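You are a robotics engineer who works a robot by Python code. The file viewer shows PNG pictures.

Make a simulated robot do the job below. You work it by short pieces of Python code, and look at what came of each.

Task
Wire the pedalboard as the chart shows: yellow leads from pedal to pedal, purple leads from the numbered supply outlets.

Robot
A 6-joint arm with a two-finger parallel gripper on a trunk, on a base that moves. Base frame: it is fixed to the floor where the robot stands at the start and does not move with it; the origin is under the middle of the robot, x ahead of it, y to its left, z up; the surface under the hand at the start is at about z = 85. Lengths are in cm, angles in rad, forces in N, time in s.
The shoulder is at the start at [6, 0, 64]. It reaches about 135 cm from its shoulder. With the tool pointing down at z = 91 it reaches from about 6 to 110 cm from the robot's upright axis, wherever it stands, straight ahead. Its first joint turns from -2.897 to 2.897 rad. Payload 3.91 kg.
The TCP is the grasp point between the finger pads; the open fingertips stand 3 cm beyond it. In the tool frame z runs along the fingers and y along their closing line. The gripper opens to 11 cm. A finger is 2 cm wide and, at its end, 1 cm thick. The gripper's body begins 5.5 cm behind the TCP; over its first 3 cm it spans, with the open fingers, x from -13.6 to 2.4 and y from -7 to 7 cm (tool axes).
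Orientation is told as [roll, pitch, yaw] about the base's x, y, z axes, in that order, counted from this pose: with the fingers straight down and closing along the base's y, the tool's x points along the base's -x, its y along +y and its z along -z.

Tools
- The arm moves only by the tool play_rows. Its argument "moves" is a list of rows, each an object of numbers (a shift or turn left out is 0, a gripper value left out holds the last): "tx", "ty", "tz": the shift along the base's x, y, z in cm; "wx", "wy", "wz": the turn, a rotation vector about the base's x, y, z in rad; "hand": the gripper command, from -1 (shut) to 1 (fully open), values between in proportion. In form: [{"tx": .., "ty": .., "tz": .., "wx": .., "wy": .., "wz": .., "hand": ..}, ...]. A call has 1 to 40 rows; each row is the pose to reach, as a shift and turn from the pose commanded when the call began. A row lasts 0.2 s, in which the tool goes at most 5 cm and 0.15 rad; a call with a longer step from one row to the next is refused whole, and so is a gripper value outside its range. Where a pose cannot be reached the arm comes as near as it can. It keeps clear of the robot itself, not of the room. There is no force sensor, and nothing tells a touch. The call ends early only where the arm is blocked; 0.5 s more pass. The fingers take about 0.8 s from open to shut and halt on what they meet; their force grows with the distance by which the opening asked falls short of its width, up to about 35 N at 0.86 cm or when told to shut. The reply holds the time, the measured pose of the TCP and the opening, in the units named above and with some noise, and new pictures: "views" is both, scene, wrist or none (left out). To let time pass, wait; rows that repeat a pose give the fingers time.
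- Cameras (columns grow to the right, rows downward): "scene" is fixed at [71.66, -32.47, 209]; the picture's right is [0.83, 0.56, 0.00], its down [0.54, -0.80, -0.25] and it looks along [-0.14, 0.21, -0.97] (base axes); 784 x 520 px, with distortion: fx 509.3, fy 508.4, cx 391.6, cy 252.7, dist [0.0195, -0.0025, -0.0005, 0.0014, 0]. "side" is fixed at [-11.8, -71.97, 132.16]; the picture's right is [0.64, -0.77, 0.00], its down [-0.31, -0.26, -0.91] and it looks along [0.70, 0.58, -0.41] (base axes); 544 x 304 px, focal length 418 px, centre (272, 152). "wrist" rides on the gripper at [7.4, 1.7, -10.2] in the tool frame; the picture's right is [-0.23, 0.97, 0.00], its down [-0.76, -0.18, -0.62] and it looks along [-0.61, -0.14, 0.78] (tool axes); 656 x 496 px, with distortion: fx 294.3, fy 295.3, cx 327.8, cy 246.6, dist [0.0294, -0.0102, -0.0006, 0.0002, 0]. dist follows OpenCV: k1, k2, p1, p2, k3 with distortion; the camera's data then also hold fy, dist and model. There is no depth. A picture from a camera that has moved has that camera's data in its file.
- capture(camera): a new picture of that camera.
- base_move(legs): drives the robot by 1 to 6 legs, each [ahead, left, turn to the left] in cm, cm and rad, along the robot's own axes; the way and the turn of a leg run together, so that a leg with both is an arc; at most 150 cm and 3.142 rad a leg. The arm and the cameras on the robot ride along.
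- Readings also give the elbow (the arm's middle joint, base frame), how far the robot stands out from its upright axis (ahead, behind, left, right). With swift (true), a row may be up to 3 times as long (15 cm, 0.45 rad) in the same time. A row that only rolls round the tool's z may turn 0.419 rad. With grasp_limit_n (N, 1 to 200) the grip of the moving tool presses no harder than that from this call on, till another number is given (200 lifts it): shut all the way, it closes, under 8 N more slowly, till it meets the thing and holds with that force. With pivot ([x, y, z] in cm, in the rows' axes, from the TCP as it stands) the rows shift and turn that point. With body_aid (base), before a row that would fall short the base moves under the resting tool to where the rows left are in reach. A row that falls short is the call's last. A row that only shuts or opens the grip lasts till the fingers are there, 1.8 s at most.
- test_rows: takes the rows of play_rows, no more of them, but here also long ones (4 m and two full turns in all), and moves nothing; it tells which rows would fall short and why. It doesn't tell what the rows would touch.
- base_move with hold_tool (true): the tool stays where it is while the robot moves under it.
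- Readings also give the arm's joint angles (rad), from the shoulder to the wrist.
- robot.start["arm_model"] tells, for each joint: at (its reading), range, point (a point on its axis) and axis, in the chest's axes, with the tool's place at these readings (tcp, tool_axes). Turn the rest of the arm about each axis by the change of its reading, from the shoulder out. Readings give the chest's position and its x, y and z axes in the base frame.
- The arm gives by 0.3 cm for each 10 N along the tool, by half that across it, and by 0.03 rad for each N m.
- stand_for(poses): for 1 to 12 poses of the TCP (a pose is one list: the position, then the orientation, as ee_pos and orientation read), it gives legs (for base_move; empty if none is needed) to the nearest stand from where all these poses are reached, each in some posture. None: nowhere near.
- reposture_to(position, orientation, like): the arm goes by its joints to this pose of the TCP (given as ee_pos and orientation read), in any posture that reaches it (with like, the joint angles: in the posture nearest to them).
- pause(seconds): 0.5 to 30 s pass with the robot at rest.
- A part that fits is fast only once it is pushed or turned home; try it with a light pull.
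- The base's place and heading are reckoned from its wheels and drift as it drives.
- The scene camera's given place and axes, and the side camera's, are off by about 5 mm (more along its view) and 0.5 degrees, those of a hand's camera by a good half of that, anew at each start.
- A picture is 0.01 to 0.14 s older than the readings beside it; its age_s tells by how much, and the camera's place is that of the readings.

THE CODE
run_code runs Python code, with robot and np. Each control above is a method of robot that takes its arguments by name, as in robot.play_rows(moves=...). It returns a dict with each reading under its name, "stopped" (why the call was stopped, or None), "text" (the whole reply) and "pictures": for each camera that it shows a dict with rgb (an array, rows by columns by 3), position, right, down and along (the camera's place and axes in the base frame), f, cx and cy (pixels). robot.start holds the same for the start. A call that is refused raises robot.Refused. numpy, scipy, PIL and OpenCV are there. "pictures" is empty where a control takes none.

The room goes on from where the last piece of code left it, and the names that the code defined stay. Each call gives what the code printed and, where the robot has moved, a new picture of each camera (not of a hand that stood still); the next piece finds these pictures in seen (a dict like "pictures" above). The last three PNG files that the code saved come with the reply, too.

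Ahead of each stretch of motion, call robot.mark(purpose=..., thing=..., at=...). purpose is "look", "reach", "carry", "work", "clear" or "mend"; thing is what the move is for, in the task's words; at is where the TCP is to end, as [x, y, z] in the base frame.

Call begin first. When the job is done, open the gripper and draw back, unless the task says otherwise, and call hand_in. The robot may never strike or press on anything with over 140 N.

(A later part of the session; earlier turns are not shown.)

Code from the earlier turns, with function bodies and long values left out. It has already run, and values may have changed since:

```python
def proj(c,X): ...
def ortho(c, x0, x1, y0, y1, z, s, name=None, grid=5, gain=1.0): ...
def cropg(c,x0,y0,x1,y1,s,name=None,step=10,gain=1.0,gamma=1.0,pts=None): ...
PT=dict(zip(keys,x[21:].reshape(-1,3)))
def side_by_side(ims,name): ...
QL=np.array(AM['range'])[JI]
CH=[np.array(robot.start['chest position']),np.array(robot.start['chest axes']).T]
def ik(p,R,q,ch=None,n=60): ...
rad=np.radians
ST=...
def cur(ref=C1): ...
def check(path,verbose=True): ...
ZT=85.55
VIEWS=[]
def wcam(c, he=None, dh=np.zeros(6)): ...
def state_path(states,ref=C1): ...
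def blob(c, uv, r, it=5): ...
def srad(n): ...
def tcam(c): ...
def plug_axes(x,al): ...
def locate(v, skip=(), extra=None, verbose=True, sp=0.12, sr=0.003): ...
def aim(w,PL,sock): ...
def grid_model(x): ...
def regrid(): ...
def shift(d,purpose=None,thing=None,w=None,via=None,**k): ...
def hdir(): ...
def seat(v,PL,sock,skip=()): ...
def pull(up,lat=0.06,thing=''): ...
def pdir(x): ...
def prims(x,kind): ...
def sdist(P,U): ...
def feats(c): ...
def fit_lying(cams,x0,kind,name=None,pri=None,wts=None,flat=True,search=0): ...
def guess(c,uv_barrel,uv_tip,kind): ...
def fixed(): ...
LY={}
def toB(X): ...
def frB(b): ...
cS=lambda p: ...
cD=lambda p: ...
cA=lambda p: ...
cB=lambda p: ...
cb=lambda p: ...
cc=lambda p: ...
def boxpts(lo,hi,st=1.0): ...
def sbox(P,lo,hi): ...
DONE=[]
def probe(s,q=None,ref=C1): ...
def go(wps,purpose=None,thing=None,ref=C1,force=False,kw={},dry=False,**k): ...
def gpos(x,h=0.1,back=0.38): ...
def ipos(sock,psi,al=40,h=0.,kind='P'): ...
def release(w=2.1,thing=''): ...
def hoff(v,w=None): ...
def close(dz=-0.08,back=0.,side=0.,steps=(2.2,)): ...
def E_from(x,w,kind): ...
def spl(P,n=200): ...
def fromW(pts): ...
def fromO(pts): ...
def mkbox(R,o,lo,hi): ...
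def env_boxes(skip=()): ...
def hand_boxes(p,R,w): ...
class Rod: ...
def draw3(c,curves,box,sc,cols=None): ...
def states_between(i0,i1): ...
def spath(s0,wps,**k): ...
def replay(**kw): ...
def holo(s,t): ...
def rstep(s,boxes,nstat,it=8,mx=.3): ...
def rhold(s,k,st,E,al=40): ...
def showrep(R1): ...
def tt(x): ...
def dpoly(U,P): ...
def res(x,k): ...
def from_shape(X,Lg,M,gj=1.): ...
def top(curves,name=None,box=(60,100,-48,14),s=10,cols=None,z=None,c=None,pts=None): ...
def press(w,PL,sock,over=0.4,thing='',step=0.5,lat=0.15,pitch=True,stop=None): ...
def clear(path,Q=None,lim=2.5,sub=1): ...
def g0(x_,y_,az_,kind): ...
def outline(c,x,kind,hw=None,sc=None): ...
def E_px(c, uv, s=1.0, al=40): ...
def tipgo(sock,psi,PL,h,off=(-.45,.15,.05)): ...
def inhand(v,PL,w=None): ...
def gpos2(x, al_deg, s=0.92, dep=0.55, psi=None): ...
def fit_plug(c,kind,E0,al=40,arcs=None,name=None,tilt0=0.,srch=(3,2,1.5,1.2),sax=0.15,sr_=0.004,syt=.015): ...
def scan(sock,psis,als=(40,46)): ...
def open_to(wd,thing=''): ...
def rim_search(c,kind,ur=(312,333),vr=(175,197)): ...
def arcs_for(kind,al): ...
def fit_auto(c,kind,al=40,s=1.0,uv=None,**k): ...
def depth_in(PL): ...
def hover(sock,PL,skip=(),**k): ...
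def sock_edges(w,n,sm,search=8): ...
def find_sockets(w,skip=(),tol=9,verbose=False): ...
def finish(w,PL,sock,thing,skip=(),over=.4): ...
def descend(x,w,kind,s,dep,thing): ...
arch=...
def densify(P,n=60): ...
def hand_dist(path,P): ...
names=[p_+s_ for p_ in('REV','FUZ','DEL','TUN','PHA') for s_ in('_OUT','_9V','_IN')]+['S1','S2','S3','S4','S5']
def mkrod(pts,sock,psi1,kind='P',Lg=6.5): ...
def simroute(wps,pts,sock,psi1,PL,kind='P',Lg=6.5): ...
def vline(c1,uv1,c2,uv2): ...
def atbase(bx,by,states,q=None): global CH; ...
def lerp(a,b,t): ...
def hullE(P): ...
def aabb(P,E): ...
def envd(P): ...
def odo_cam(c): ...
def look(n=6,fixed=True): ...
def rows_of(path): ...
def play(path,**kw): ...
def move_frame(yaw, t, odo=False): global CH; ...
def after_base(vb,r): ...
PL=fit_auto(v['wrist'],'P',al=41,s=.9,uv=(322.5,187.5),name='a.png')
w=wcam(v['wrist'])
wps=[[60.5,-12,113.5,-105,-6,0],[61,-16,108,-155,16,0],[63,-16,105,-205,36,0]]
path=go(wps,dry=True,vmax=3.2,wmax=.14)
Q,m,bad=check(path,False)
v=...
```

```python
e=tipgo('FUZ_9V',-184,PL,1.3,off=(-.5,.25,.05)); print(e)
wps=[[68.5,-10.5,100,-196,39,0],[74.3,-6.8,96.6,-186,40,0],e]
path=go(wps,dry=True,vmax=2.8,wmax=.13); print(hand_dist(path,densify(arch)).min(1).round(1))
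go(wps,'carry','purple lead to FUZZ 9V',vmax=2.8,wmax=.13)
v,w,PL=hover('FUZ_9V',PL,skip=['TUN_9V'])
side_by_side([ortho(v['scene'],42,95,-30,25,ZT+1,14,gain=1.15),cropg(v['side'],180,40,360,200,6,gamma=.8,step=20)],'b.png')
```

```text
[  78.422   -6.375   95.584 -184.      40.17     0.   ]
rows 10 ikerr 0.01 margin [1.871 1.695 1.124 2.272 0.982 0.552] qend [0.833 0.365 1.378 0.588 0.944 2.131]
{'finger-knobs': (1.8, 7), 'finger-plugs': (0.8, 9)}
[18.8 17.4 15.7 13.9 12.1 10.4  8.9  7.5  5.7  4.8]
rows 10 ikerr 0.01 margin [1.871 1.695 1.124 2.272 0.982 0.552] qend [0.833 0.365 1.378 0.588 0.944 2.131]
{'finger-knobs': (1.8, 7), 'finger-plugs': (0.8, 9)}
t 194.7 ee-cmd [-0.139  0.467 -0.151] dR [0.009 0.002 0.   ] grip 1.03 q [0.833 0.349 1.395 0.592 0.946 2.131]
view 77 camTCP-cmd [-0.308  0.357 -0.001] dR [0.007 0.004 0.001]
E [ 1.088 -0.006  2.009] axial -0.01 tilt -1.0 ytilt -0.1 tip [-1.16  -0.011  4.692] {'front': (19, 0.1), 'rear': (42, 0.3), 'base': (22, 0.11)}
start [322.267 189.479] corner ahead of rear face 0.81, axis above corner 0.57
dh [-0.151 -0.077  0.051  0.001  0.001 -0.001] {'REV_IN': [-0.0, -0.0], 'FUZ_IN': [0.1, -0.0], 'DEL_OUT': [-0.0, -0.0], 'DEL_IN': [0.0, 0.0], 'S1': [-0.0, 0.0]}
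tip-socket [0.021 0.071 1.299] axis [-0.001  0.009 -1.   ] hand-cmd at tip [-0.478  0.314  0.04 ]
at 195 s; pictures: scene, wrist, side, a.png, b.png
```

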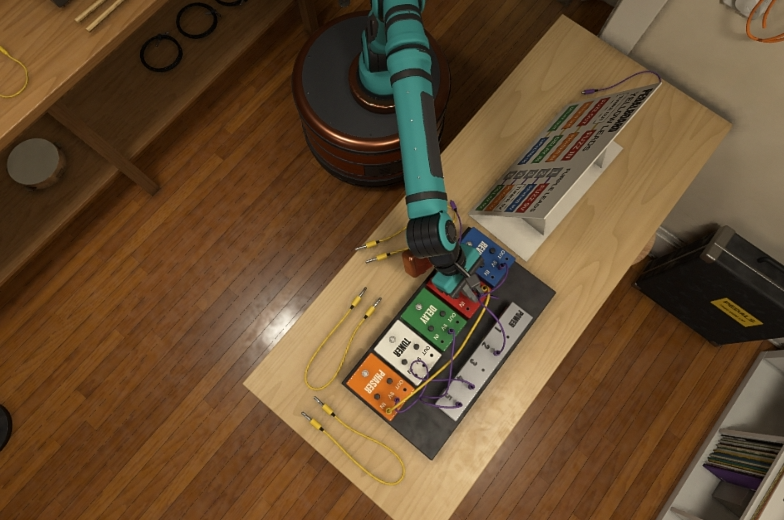

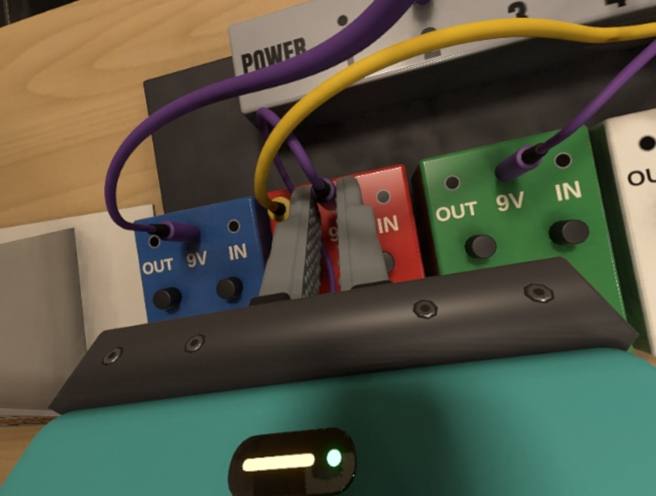

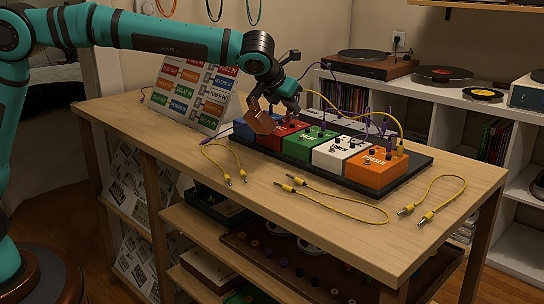

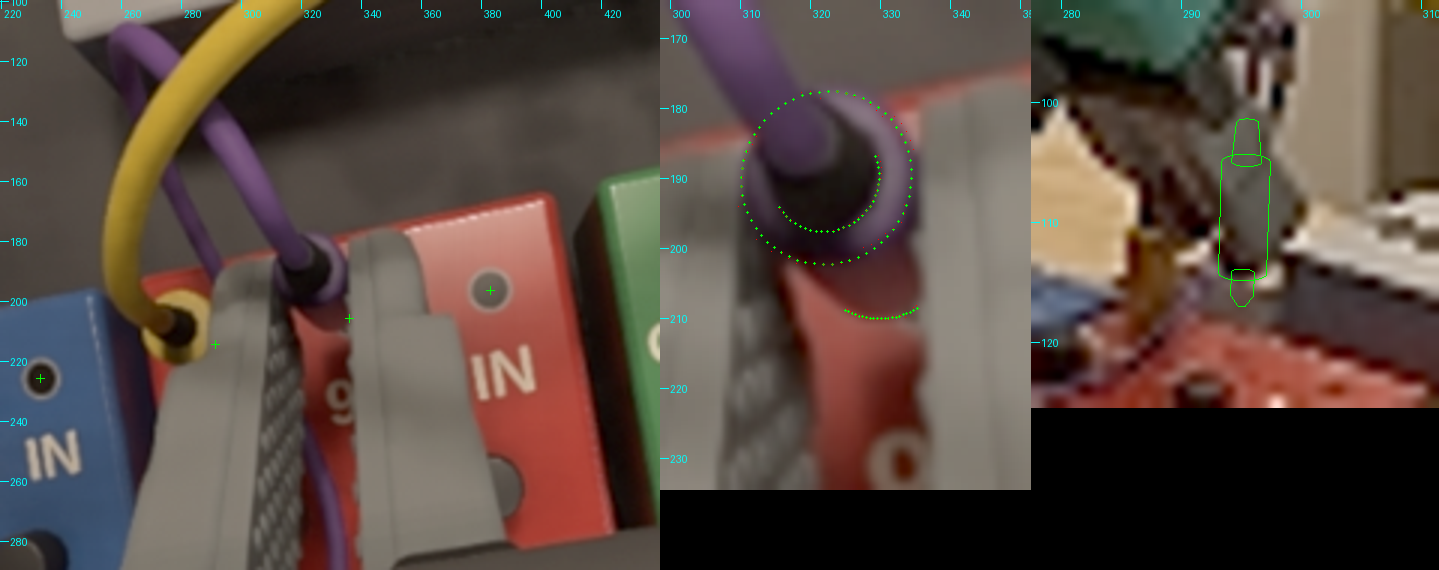

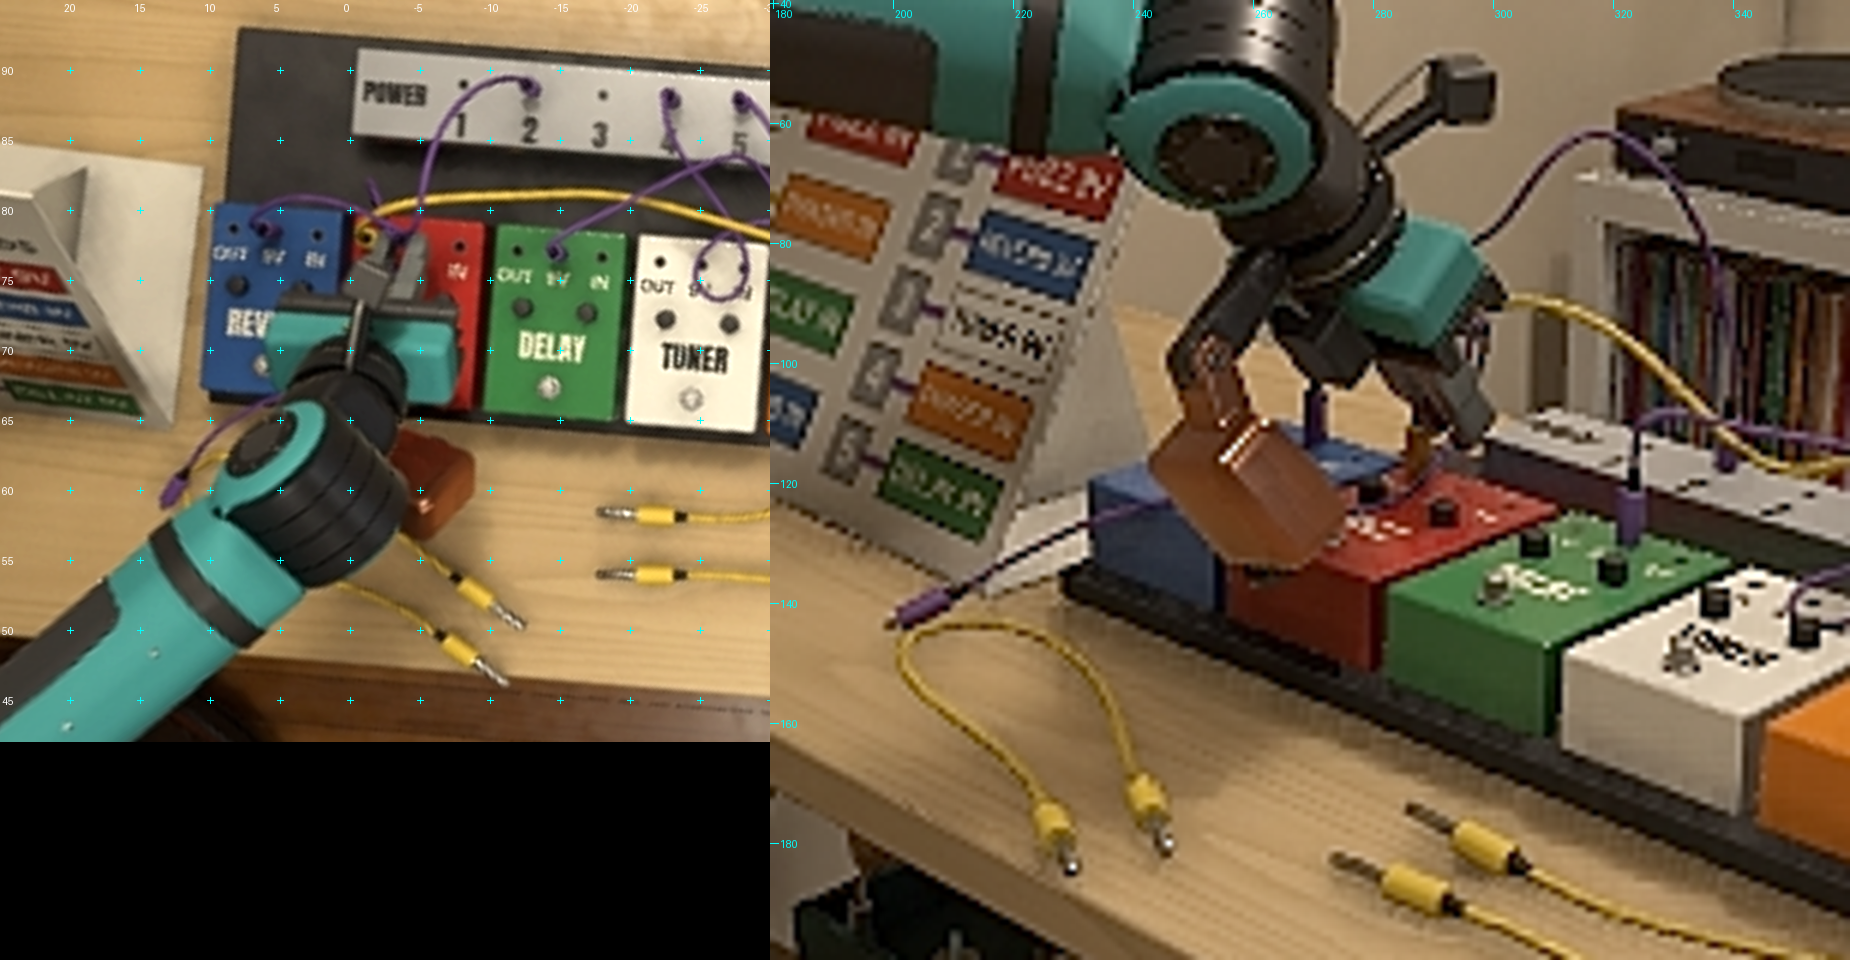

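```python
v=finish(w,PL,'FUZ_9V','purple lead into FUZZ 9V',skip=['TUN_9V'])
```

```text
dphi 0.1 {'finger-pedals': (0.2, 1), 'finger-knobs': (1.2, 1), 'finger-plugs': (0.4, 1)}
t 196.3 ee-cmd [-0.283  0.462  0.52 ] dR [ 0.004 -0.011 -0.003] grip 1.03 q [0.836 0.353 1.429 0.623 0.909 2.091]
view 78 camTCP-cmd [-0.367  0.437  0.576] dR [ 0.007 -0.01   0.001]
n 5 front face - socket [-0.011 -0.003  0.257] axis [ 0.015  0.008 -1.   ] hand-cmd [-0.544  0.316  0.698]
give 0.66
E [ 1.033 -0.028  2.099] axial 0.10 tilt -0.5 ytilt -0.4 tip [-1.24  -0.051  4.761] {'front': (19, 0.1), 'rear': (45, 0.25), 'base': (23, 0.24)}
start [322.111 189.806] corner ahead of rear face 0.70, axis above corner 0.56
at 196 s; pictures: scene, wrist, side, b.png
```

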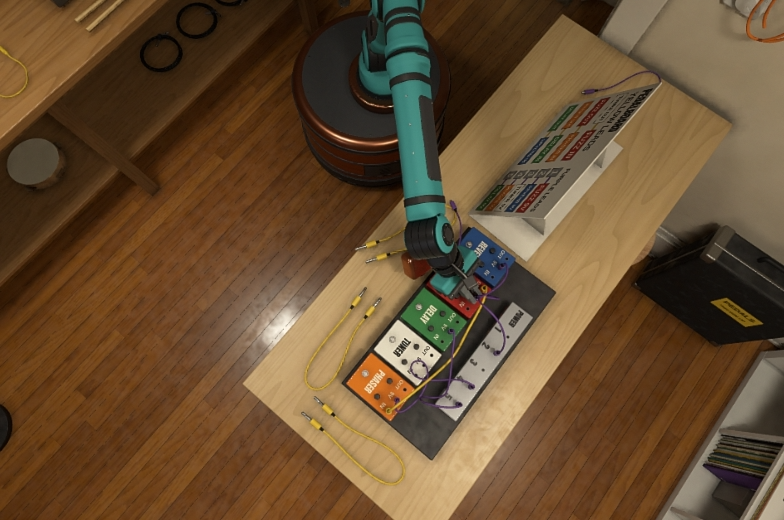

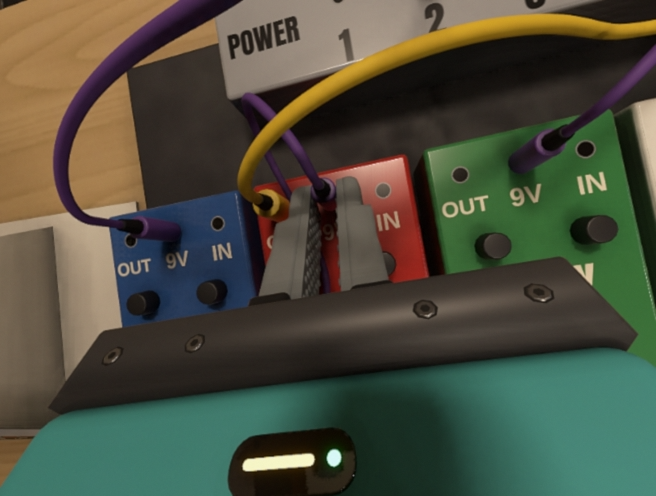

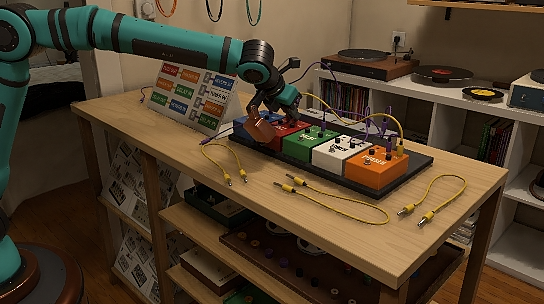

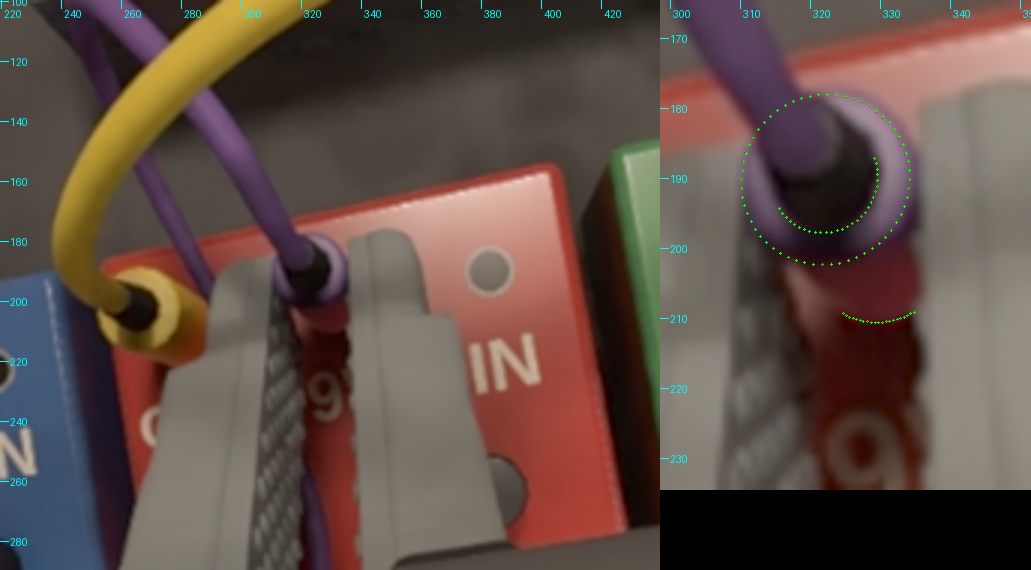

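```python
d1=seat(v,PL,'FUZ_9V',DONE+['TUN_9V'])
pull(.66+.17,lat=.07,thing='purple lead in FUZZ 9V, light pull')
v=look(10); d2=seat(v,PL,'FUZ_9V',DONE+['TUN_9V']); p,R=v['w']['hand']; F=PL['E']+PL['a']*2.7
print('pull',0.04-(p+R@F-(ST['p']+ST['R']@F))[2],'rise',d2[2]-d1[2])
P2=fit_auto(v['wrist'],'P',al=PL['al'],s=depth_in(PL)[0],uv=proj(tcam(v['wrist']),PL['E']),tilt0=PL['tilt'],sax=.3)
side_by_side([cropg(v['wrist'],220,100,440,290,3,gamma=.7,step=20),P2['im'],outline(v['side'],inhand(v,PL,v['w']),'P')],'b.png')
```

```text
n 5 front face - socket [-0.011 -0.003  0.257] axis [ 0.015  0.008 -1.   ] hand-cmd [-0.544  0.316  0.698]
t 196.8 ee-cmd [-0.243  0.297 -0.45 ] dR [0.011 0.008 0.   ] grip 1.03 q [0.834 0.354 1.422 0.604 0.923 2.108]
view 79 camTCP-cmd [-0.273  0.385 -0.435] dR [0.012 0.01  0.001]
n 5 front face - socket [ 0.001 -0.007  0.059] axis [-0.005  0.015 -1.   ] hand-cmd [-0.463  0.307 -0.331]
pull 0.3707892712662976 rise -0.19853100338737306
E [ 1.023 -0.031  2.116] axial 0.12 tilt -0.5 ytilt -0.2 tip [-1.251 -0.046  4.776] {'front': (19, 0.1), 'rear': (44, 0.22), 'base': (24, 0.21)}
start [322.111 189.806] corner ahead of rear face 0.68, axis above corner 0.56
at 197 s; pictures: scene, wrist, side, b.png
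```

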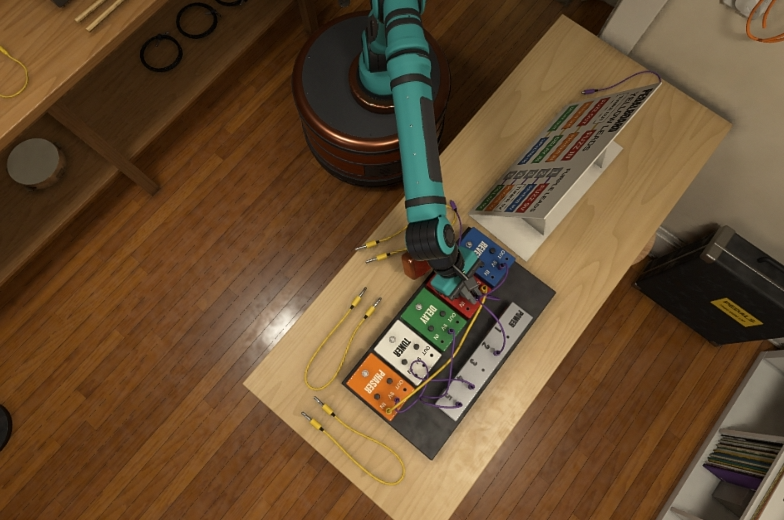

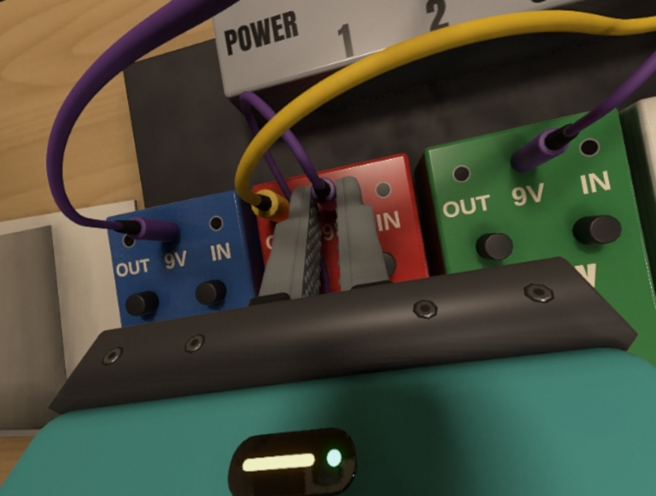

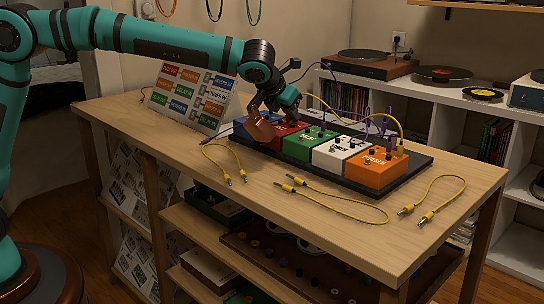

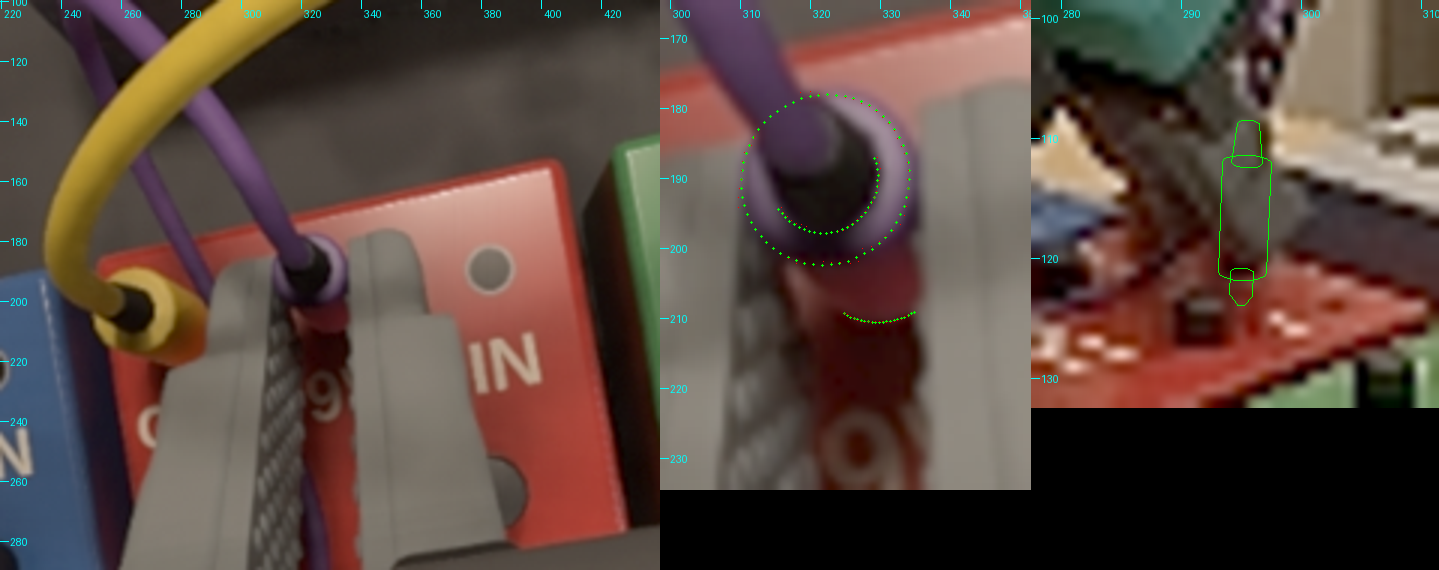

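```python
DONE.append('FUZ_9V')
w69=wcam(VIEWS[69]['wrist'])
x5=fit_lying([w69,VIEWS[69]['scene']],LY['P5a']+[0,.6,0,0,-5],'P','a.png')
x5b=fit_lying([w69],guess(w69,(350,40),(335,37),'P'),'P','b.png')
def pr(s_):
    s_=np.array(s_,float); a0=np.arctan2(s_[1]-CH[0][1],s_[0]-CH[0][0]); a1=rad(s_[3])-a0
    path=state_path([s_]); q,e=ik(path[0][0],path[0][1],[-a0,.2,1.6,-.4*np.sign(np.sin(a1)*s_[4]),1.2,np.clip(-a1,-2.9,2.9)],n=200)
    print(np.round(s_,1),'q',q.round(2),'marg %.2f'%np.minimum(q-QL[:,0],QL[:,1]-q).min(),'err %.1f'%e,{k_:v_[0] for k_,v_ in clear(path,[q],lim=4).items()})
g=gpos2(x5,40,1,.47)
for ps_ in(-115,-125,-135,-150,-160):
    for ph_ in(-20,-30,-38): pr(np.r_[g,ps_,ph_,2.6])
for s_ in([58.5,53,85.3,-130,-47,2],[60,48,85.3,-105,-47,2],[62,57,85.3,-150,-47,2]): pr(s_)
```

```text
plug [  72.828   62.028   85.545 -136.939    2.151]
plug [  75.44    59.216   85.84  -138.761    5.913]
[  73.1   62.3   85.3 -115.   -20.     2.6] q [-0.22  0.18  1.72 -0.28  1.45  2.28] marg 0.55 err 0.0 {'copper-chart': 1.3, 'finger-table': 0.1, 'wrist-wall': 3.1}
[  73.1   62.3   85.3 -115.   -30.     2.6] q [-0.26  0.23  1.69 -0.4   1.57  2.33] marg 0.44 err 0.0 {'copper-chart': 1.7, 'cam-wall': 2.6, 'finger-table': 0.1, 'wrist-wall': -0.4, 'fore-wall': 0.9}
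[  73.1   62.3   85.3 -115.   -38.     2.6] q [-0.29  0.27  1.68 -0.48  1.66  2.36] marg 0.34 err 0.0 {'copper-chart': 2.2, 'cam-wall': 1.7, 'finger-table': 0.1, 'flange-wall': 2.3, 'wrist-wall': -3.1, 'fore-wall': -1.7}
[  73.1   62.3   85.3 -125.   -20.     2.6] q [-0.2   0.2   1.7  -0.24  1.5   2.43] marg 0.51 err 0.0 {'copper-chart': 2.6, 'finger-table': 0.1, 'wrist-wall': 3.4}
[  73.1   62.3   85.3 -125.   -30.     2.6] q [-0.24  0.25  1.66 -0.34  1.63  2.46] marg 0.38 err 0.0 {'copper-chart': 2.2, 'cam-wall': 3.9, 'finger-table': 0.1, 'wrist-wall': 0.4, 'fore-wall': 1.8}
[  73.1   62.3   85.3 -125.   -38.     2.6] q [-0.27  0.29  1.64 -0.41  1.73  2.48] marg 0.27 err 0.0 {'copper-chart': 2.3, 'cam-wall': 3.1, 'finger-table': 0.1, 'flange-wall': 3.1, 'wrist-wall': -2.0, 'fore-wall': -0.6}
[  73.1   62.3   85.3 -135.   -20.     2.6] q [-0.19  0.21  1.69 -0.19  1.54  2.58] marg 0.43 err 0.0 {'body-chart': 3.2, 'copper-chart': 3.8, 'finger-table': 0.1, 'wrist-wall': 2.8}
[  73.1   62.3   85.3 -135.   -30.     2.6] q [-0.22  0.27  1.64 -0.28  1.68  2.6 ] marg 0.33 err 0.0 {'copper-chart': 3.2, 'finger-table': 0.1, 'wrist-wall': 0.7, 'fore-wall': 2.1}
[  73.1   62.3   85.3 -135.   -38.     2.6] q [-0.24  0.32  1.61 -0.34  1.79  2.61] marg 0.21 err 0.0 {'copper-chart': 2.5, 'finger-table': 0.1, 'wrist-wall': -0.6, 'fore-wall': 0.7}
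[  73.1   62.3   85.3 -150.   -20.     2.6] q [-0.17  0.23  1.67 -0.12  1.58  2.8 ] marg 0.20 err 0.0 {'body-chart': 1.9, 'finger-table': 0.1, 'wrist-wall': 2.6, 'fore-wall': 3.9}
[  73.1   62.3   85.3 -150.   -30.     2.6] q [-0.19  0.29  1.61 -0.17  1.74  2.81] marg 0.19 err 0.0 {'body-chart': 2.9, 'finger-table': 0.1, 'wrist-wall': 0.2, 'fore-wall': 1.6}
[  73.1   62.3   85.3 -150.   -38.     2.6] q [-0.2   0.34  1.57 -0.21  1.86  2.81] marg 0.15 err 0.0 {'body-chart': 3.7, 'copper-chart': 3.6, 'finger-table': 0.1, 'wrist-wall': 0.2, 'fore-wall': 1.6}
[  73.1   62.3   85.3 -160.   -20.     2.6] q [-0.15  0.23  1.66 -0.07  1.59  2.95] marg 0.05 err 0.0 {'body-chart': 1.2, 'finger-table': 0.1, 'wrist-wall': 2.8}
[  73.1   62.3   85.3 -160.   -30.     2.6] q [-0.16  0.3   1.6  -0.1   1.76  2.95] marg 0.05 err 0.0 {'body-chart': 2.0, 'finger-table': 0.1, 'wrist-wall': 0.7, 'fore-wall': 2.1}
[  73.1   62.3   85.3 -160.   -38.     2.6] q [-0.17  0.35  1.56 -0.12  1.89  2.95] marg 0.05 err 0.0 {'body-chart': 2.6, 'finger-table': 0.1, 'wrist-wall': 0.9, 'fore-wall': 2.2}
[  58.5   53.    85.3 -130.   -47.     2. ] q [-0.19  0.09  1.94 -0.49  1.77  2.52] marg 0.24 err 0.0 {'body-chart': 2.6, 'cam-table': 3.0, 'finger-table': 0.1, 'wrist-chart': 4.0}
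[  60.    48.    85.3 -105.   -47.     2. ] q [-0.18  0.01  2.04 -0.73  1.53  2.2 ] marg 0.48 err 0.0 {'body-chart': 2.6, 'cam-table': 3.0, 'finger-table': 0.1}
[  62.    57.    85.3 -150.   -47.     2. ] q [-0.17  0.21  1.8  -0.28  1.91  2.79] marg 0.10 err 0.0 {'body-chart': 0.0, 'cam-table': 3.0, 'finger-table': 0.1, 'finger-chart': 2.8}
at 197 s; pictures: a.png, b.png
```

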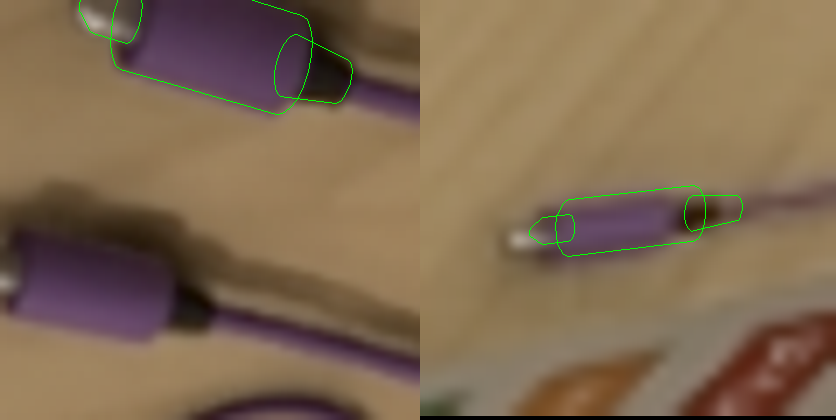

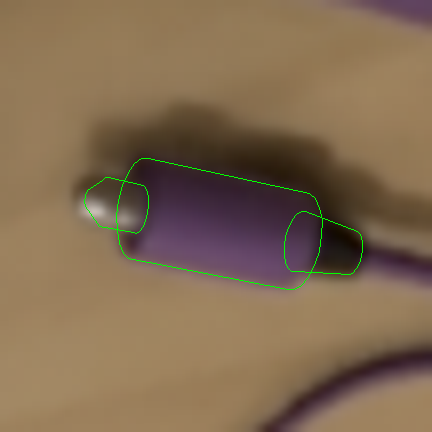

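```python
x5=np.r_[72.75,62.0,ZT+.57,-136,2]; g=gpos2(x5,40,1,.47)
c=cur(); h=hdir()
hv=np.r_[g+[.3,0,3.9],-136,-18,3]
wps=[np.r_[c[:3]+h*2.0+[0,0,2.2],-184,39,1.7],[68,-3,101,-180,26,2.2],[60,18,101,-165,5,3],[60,45,98,-146,-10,3],[68,61,93,-137,-17,3],hv]
path=go(wps,dry=True,vmax=4.2,wmax=.14); Q,m,bad=check(path,False); cl=clear(path,Q,lim=5); print(cl)
print(hand_dist(path,densify(arch)).min(1).round(1))
```

```text
rows 23 ikerr 0.00 margin [1.993 1.375 0.777 2.275 0.393 0.43 ] qend [-0.182  0.191  1.637 -0.173  1.577  2.571]
{'finger-pedals': (2.3, 0), 'finger-knobs': (1.7, 0), 'finger-plugs': (-0.1, 0)}
{'copper-pedals': (4.1, 0), 'copper-knobs': (4.1, 0), 'finger-pedals': (2.3, 0), 'finger-knobs': (1.7, 0), 'finger-plugs': (-0.1, 0), 'body-chart': (2.6, 21), 'finger-chart': (3.5, 20), 'finger-table': (4.0, 22), 'wrist-wall': (2.8, 22), 'fore-wall': (4.2, 22)}
[ 5.6  7.   8.2 10.9 13.3 14.9 16.4 18.3 20.2 21.5 23.5 26.2 29.3 32.7 36.  39.2 42.2 45.  47.7 49.3 49.6 49.2 48.9]
at 197 s; pictures: none, as the robot has not moved
```

```python
c=cur(); c[5]=1.7; c[2]-=0.3; robot.mark(purpose='clear',thing='purple lead in FUZZ 9V',at=[float(t) for t in ST['p']]); play(state_path([c]))
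go(wps,'reach','purple lead for TUNER 9V',vmax=4.2,wmax=.14)
v=look(8); w=wcam(v['wrist']); print(hoff(v,w))
x=fit_lying([w],x5,'P','a.png')
side_by_side([ortho(v['scene'],42,95,-40,25,ZT+1,16,gain=1.15),cropg(v['side'],180,50,360,200,5,gamma=.8,step=20)],'b.png')
```

```text
t 197.6 ee-cmd [-0.503  0.437 -0.14 ] dR [ 0.003  0.005 -0.001] grip 1.67 q [0.836 0.353 1.426 0.604 0.918 2.103]
rows 23 ikerr 0.00 margin [1.992 1.375 0.777 2.273 0.393 0.43 ] qend [-0.182  0.191  1.637 -0.173  1.577  2.571]
{'finger-pedals': (2.1, 0), 'finger-knobs': (1.7, 0), 'finger-plugs': (-0.0, 0)}
t 203.6 ee-cmd [-0.383  0.035  0.113] dR [-0.003  0.001 -0.007] grip 2.95 q [-0.187  0.176  1.649 -0.175  1.578  2.58 ]
view 80 camTCP-cmd [-0.425  0.085  0.016] dR [-0.003  0.004 -0.008]
[-0.437  0.076  0.016]
plug [  72.769   62.202   85.814 -136.327   -4.759]
at 204 s; pictures: scene, wrist, side, a.png, b.png
```

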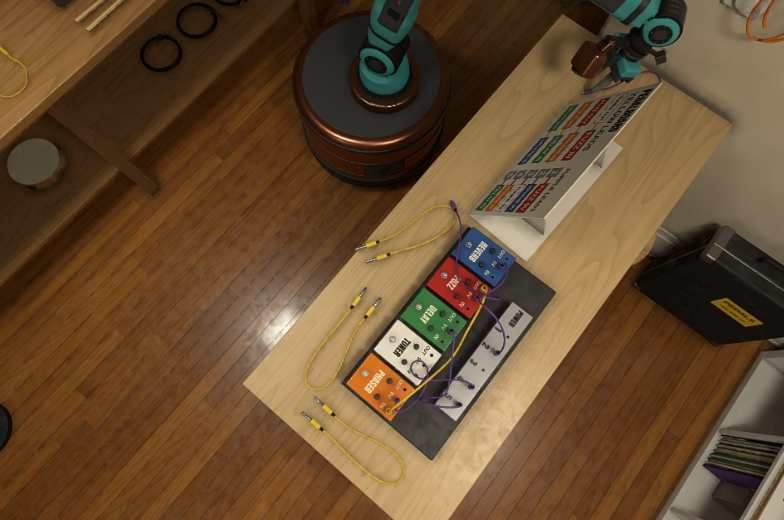

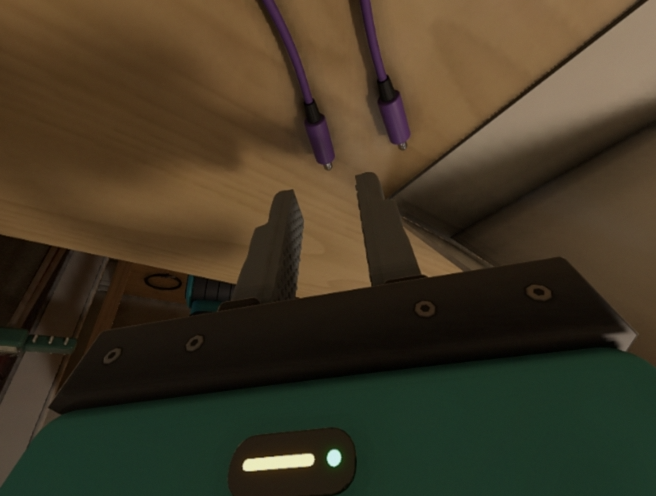

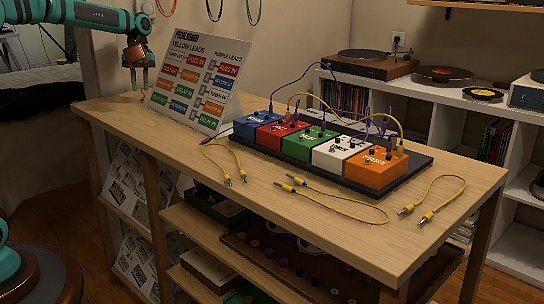

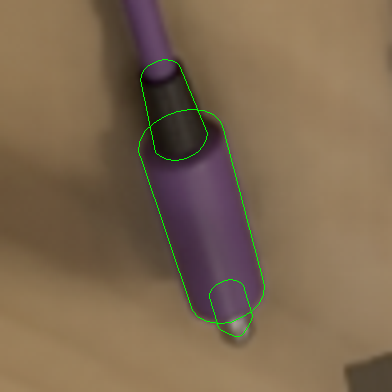

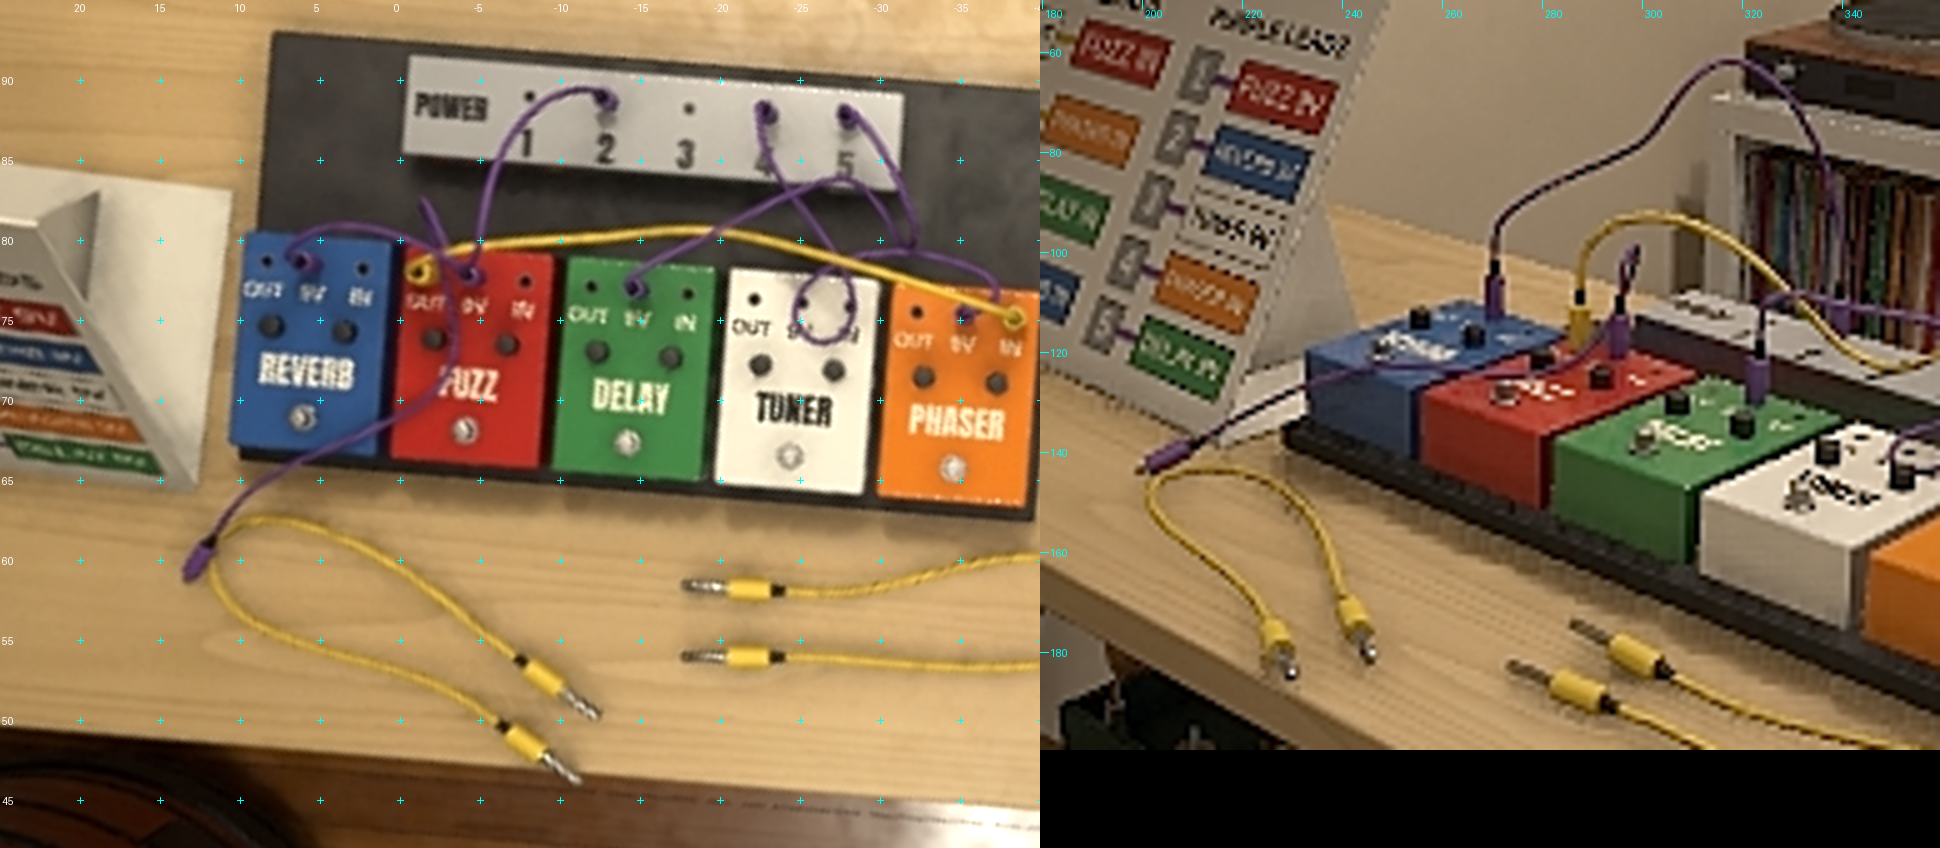

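```python
xx=x.copy(); xx[4]=0; xx[2]=ZT+.565
v2,im=descend(xx,w,'P',0.9,.42,'purple lead for TUNER 9V')
side_by_side([im,cropg(v2['wrist'],240,120,420,260,4,gamma=.7,step=20)],'a.png')
```

```text
d [ 0.241  0.205 -3.871]
rows 4 ikerr 0.00 margin [2.678 1.659 0.879 2.689 0.441 0.417] qend [-0.185  0.208  1.686 -0.173  1.512  2.584]
{'finger-table': (0.1, 3)}
t 204.9 ee-cmd [-0.204  0.231 -0.006] dR [-0.003  0.001 -0.007] grip 2.95 q [-0.192  0.195  1.696 -0.175  1.513  2.595]
view 81 camTCP-cmd [-0.32   0.247  0.069] dR [-0.003  0.002 -0.006]
at 205 s; pictures: scene, wrist, side, a.png
```

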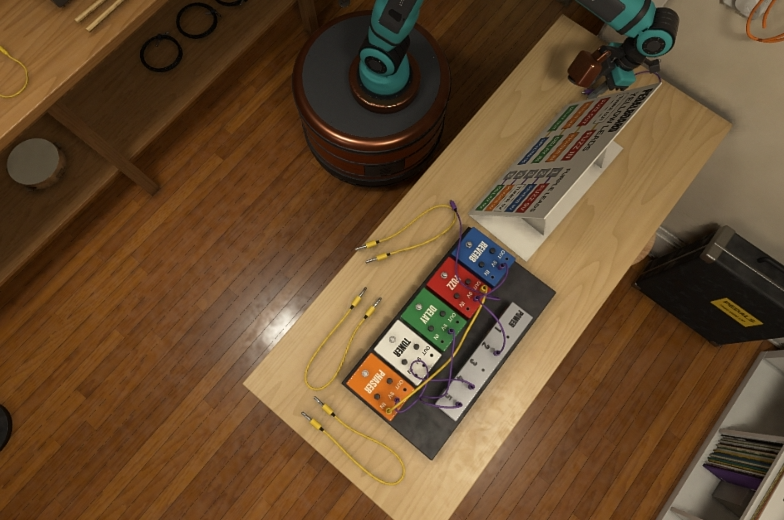

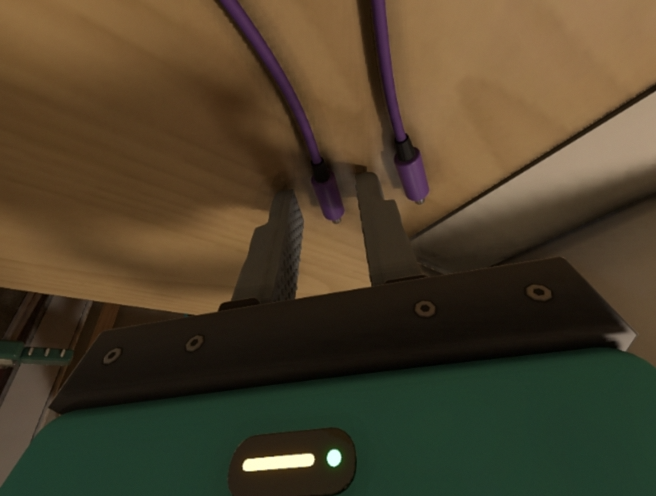

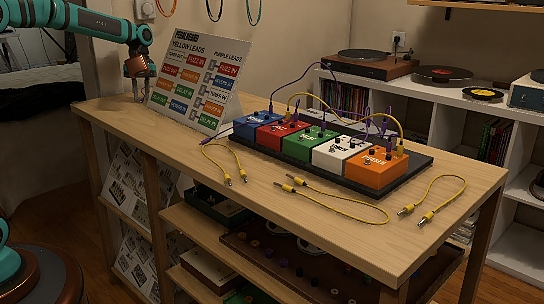

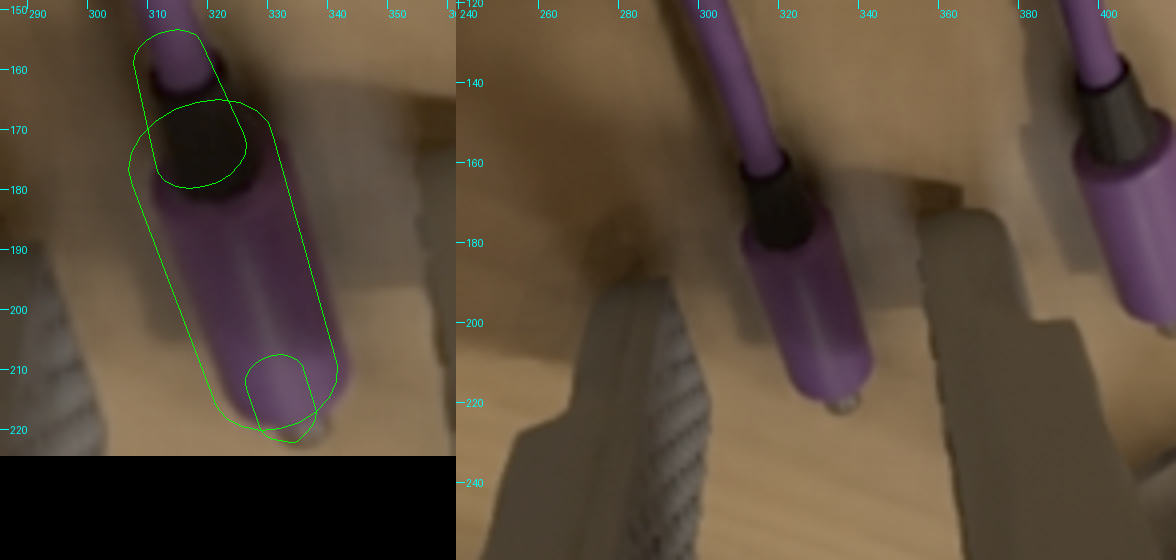

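```python
close(dz=0.0,side=0.1,steps=(2.2,1.6))
c=cur()
e=np.r_[58.5,53.5,c[2]+.03,-138,-18,0]
wps=[[70.5,60.5,88,-137,-18,0],[61,55,88,-138,-18,0],e]
go(wps,'carry','purple lead for TUNER 9V, clear of the wall',vmax=2.8)
v=look(6)
side_by_side([ortho(v['scene'],48,95,35,82,ZT+.5,16,gain=1.2),cropg(v['side'],90,60,190,140,9,gamma=.7,step=20)],'a.png')
pr(np.r_[e[:3],-138,-50,2])
```

```text
t 206.0 ee-cmd [-0.163  0.272 -0.046] dR [-0.006  0.004 -0.007] grip 1.05 q [-0.19   0.197  1.696 -0.175  1.515  2.595]
rows 9 ikerr 0.01 margin [2.683 1.414 0.574 2.667 0.467 0.42 ] qend [-0.068 -0.052  1.991 -0.195  1.454  2.517]
{'finger-table': (0.2, 8), 'body-chart': (1.2, 2), 'finger-chart': (2.1, 3)}
t 208.3 ee-cmd [-0.282  0.456  0.004] dR [-0.003  0.003 -0.003] grip 1.05 q [-0.075 -0.063  1.998 -0.195  1.459  2.524]
view 82 camTCP-cmd [-0.275  0.18   0.217] dR [-0.002  0.006 -0.003]
[  58.5   53.5   85.4 -138.   -50.     2. ] q [-0.18  0.13  1.91 -0.44  1.86  2.62] marg 0.15 err 0.0 {'body-chart': 1.6, 'cam-table': 2.3, 'finger-table': 0.2, 'flange-chart': 3.2, 'wrist-chart': 3.7}
at 208 s; pictures: scene, wrist, side, a.png
```

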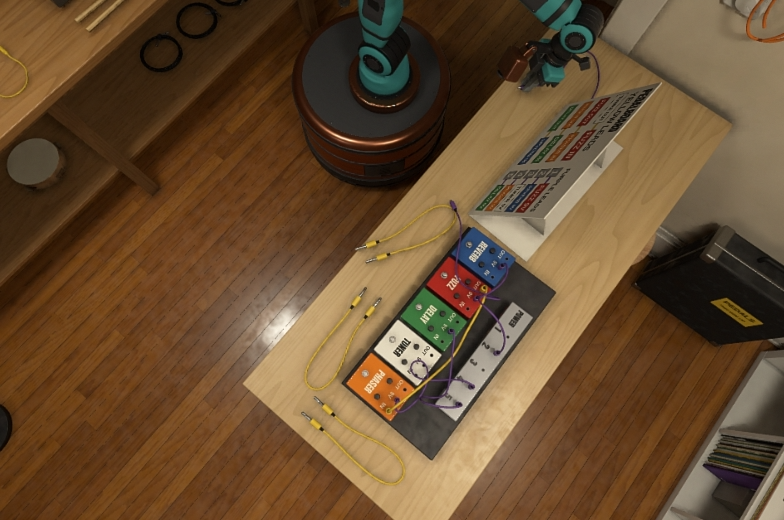

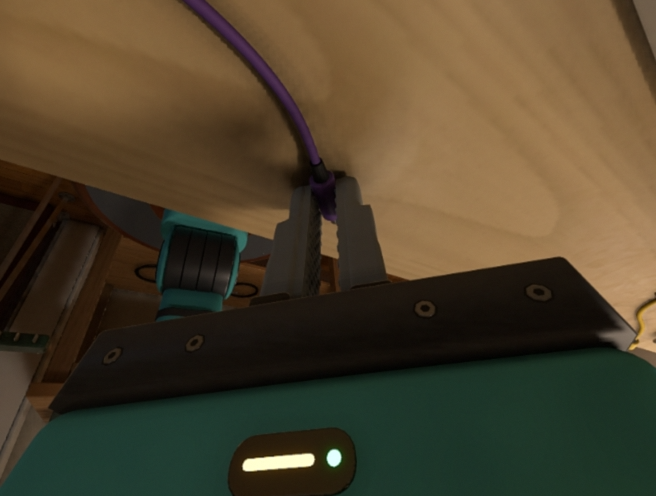

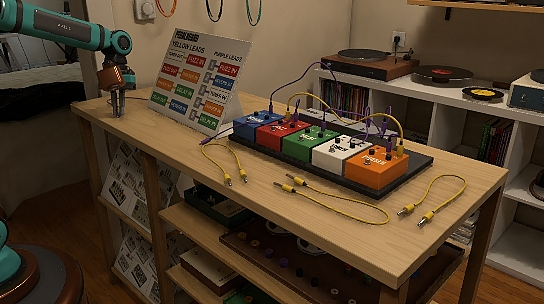

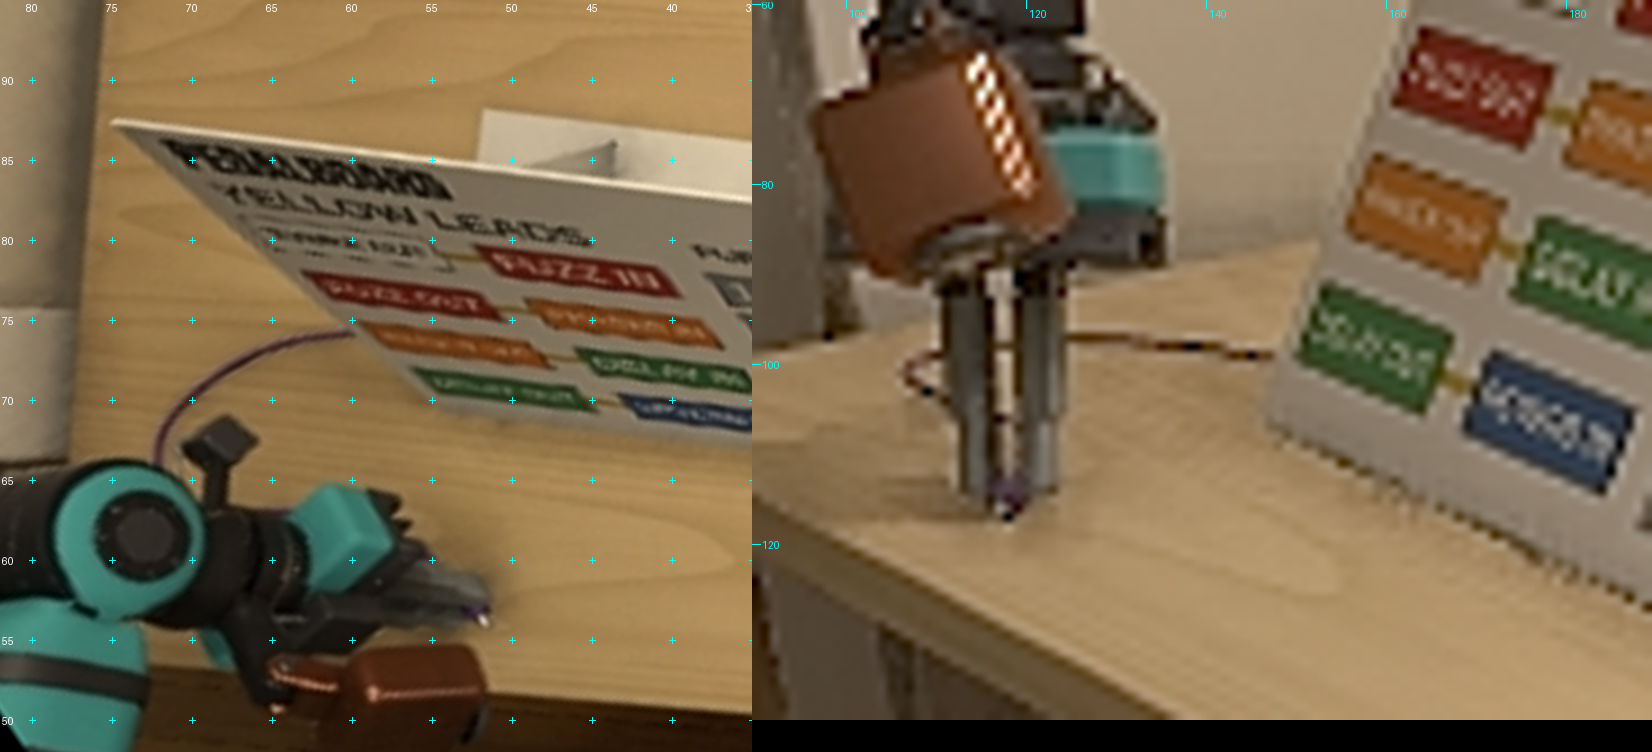

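```python
c=cur(); pr(np.r_[c[:3],-113,-50,2])
robot.mark(purpose='reach',thing='purple lead for TUNER 9V, working grip',at=[float(t) for t in ST['p']])
S=[np.r_[c[:3],-133,-18,0],np.r_[c[:3],-126,-18,0],np.r_[c[:3],-119,-18,0],np.r_[c[:3],-115,-18,2.0]]
for ph_,ps_ in((-23,-114),(-30,-113),(-37,-113),(-44,-113),(-50,-113)): S.append(np.r_[c[:3]+[0,0,.03],ps_,ph_,2.0])
path=state_path(S); print(check(path)[1],clear(path))
play(path)
v=look(8)
side_by_side([cropg(v['wrist'],240,120,420,260,4,gamma=.7,step=20),cropg(v['side'],90,80,160,135,10,gamma=.7,step=20)],'a.png')
```

```text
[  58.5   53.5   85.4 -113.   -50.     2. ] q [-0.27  0.05  2.01 -0.65  1.68  2.37] marg 0.32 err 0.0 {'body-chart': 3.5, 'cam-table': 2.3, 'finger-table': 0.2, 'wrist-wall': 3.2}
rows 9 ikerr 0.00 margin [2.594 1.382 0.542 2.209 0.323 0.559] qend [-0.269  0.053  2.008 -0.653  1.684  2.366]
[2.594 1.382 0.542 2.209 0.323 0.559] {'finger-table': (0.2, 0), 'cam-table': (2.4, 8)}
t 210.7 ee-cmd [-0.337  0.396  0.052] dR [-0.002 -0.008 -0.006] grip 2.05 q [-0.278  0.04   2.016 -0.651  1.688  2.379]
view 83 camTCP-cmd [-0.133  0.354  0.282] dR [-0.003  0.001 -0.007]
at 211 s; pictures: scene, wrist, side, a.png
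```

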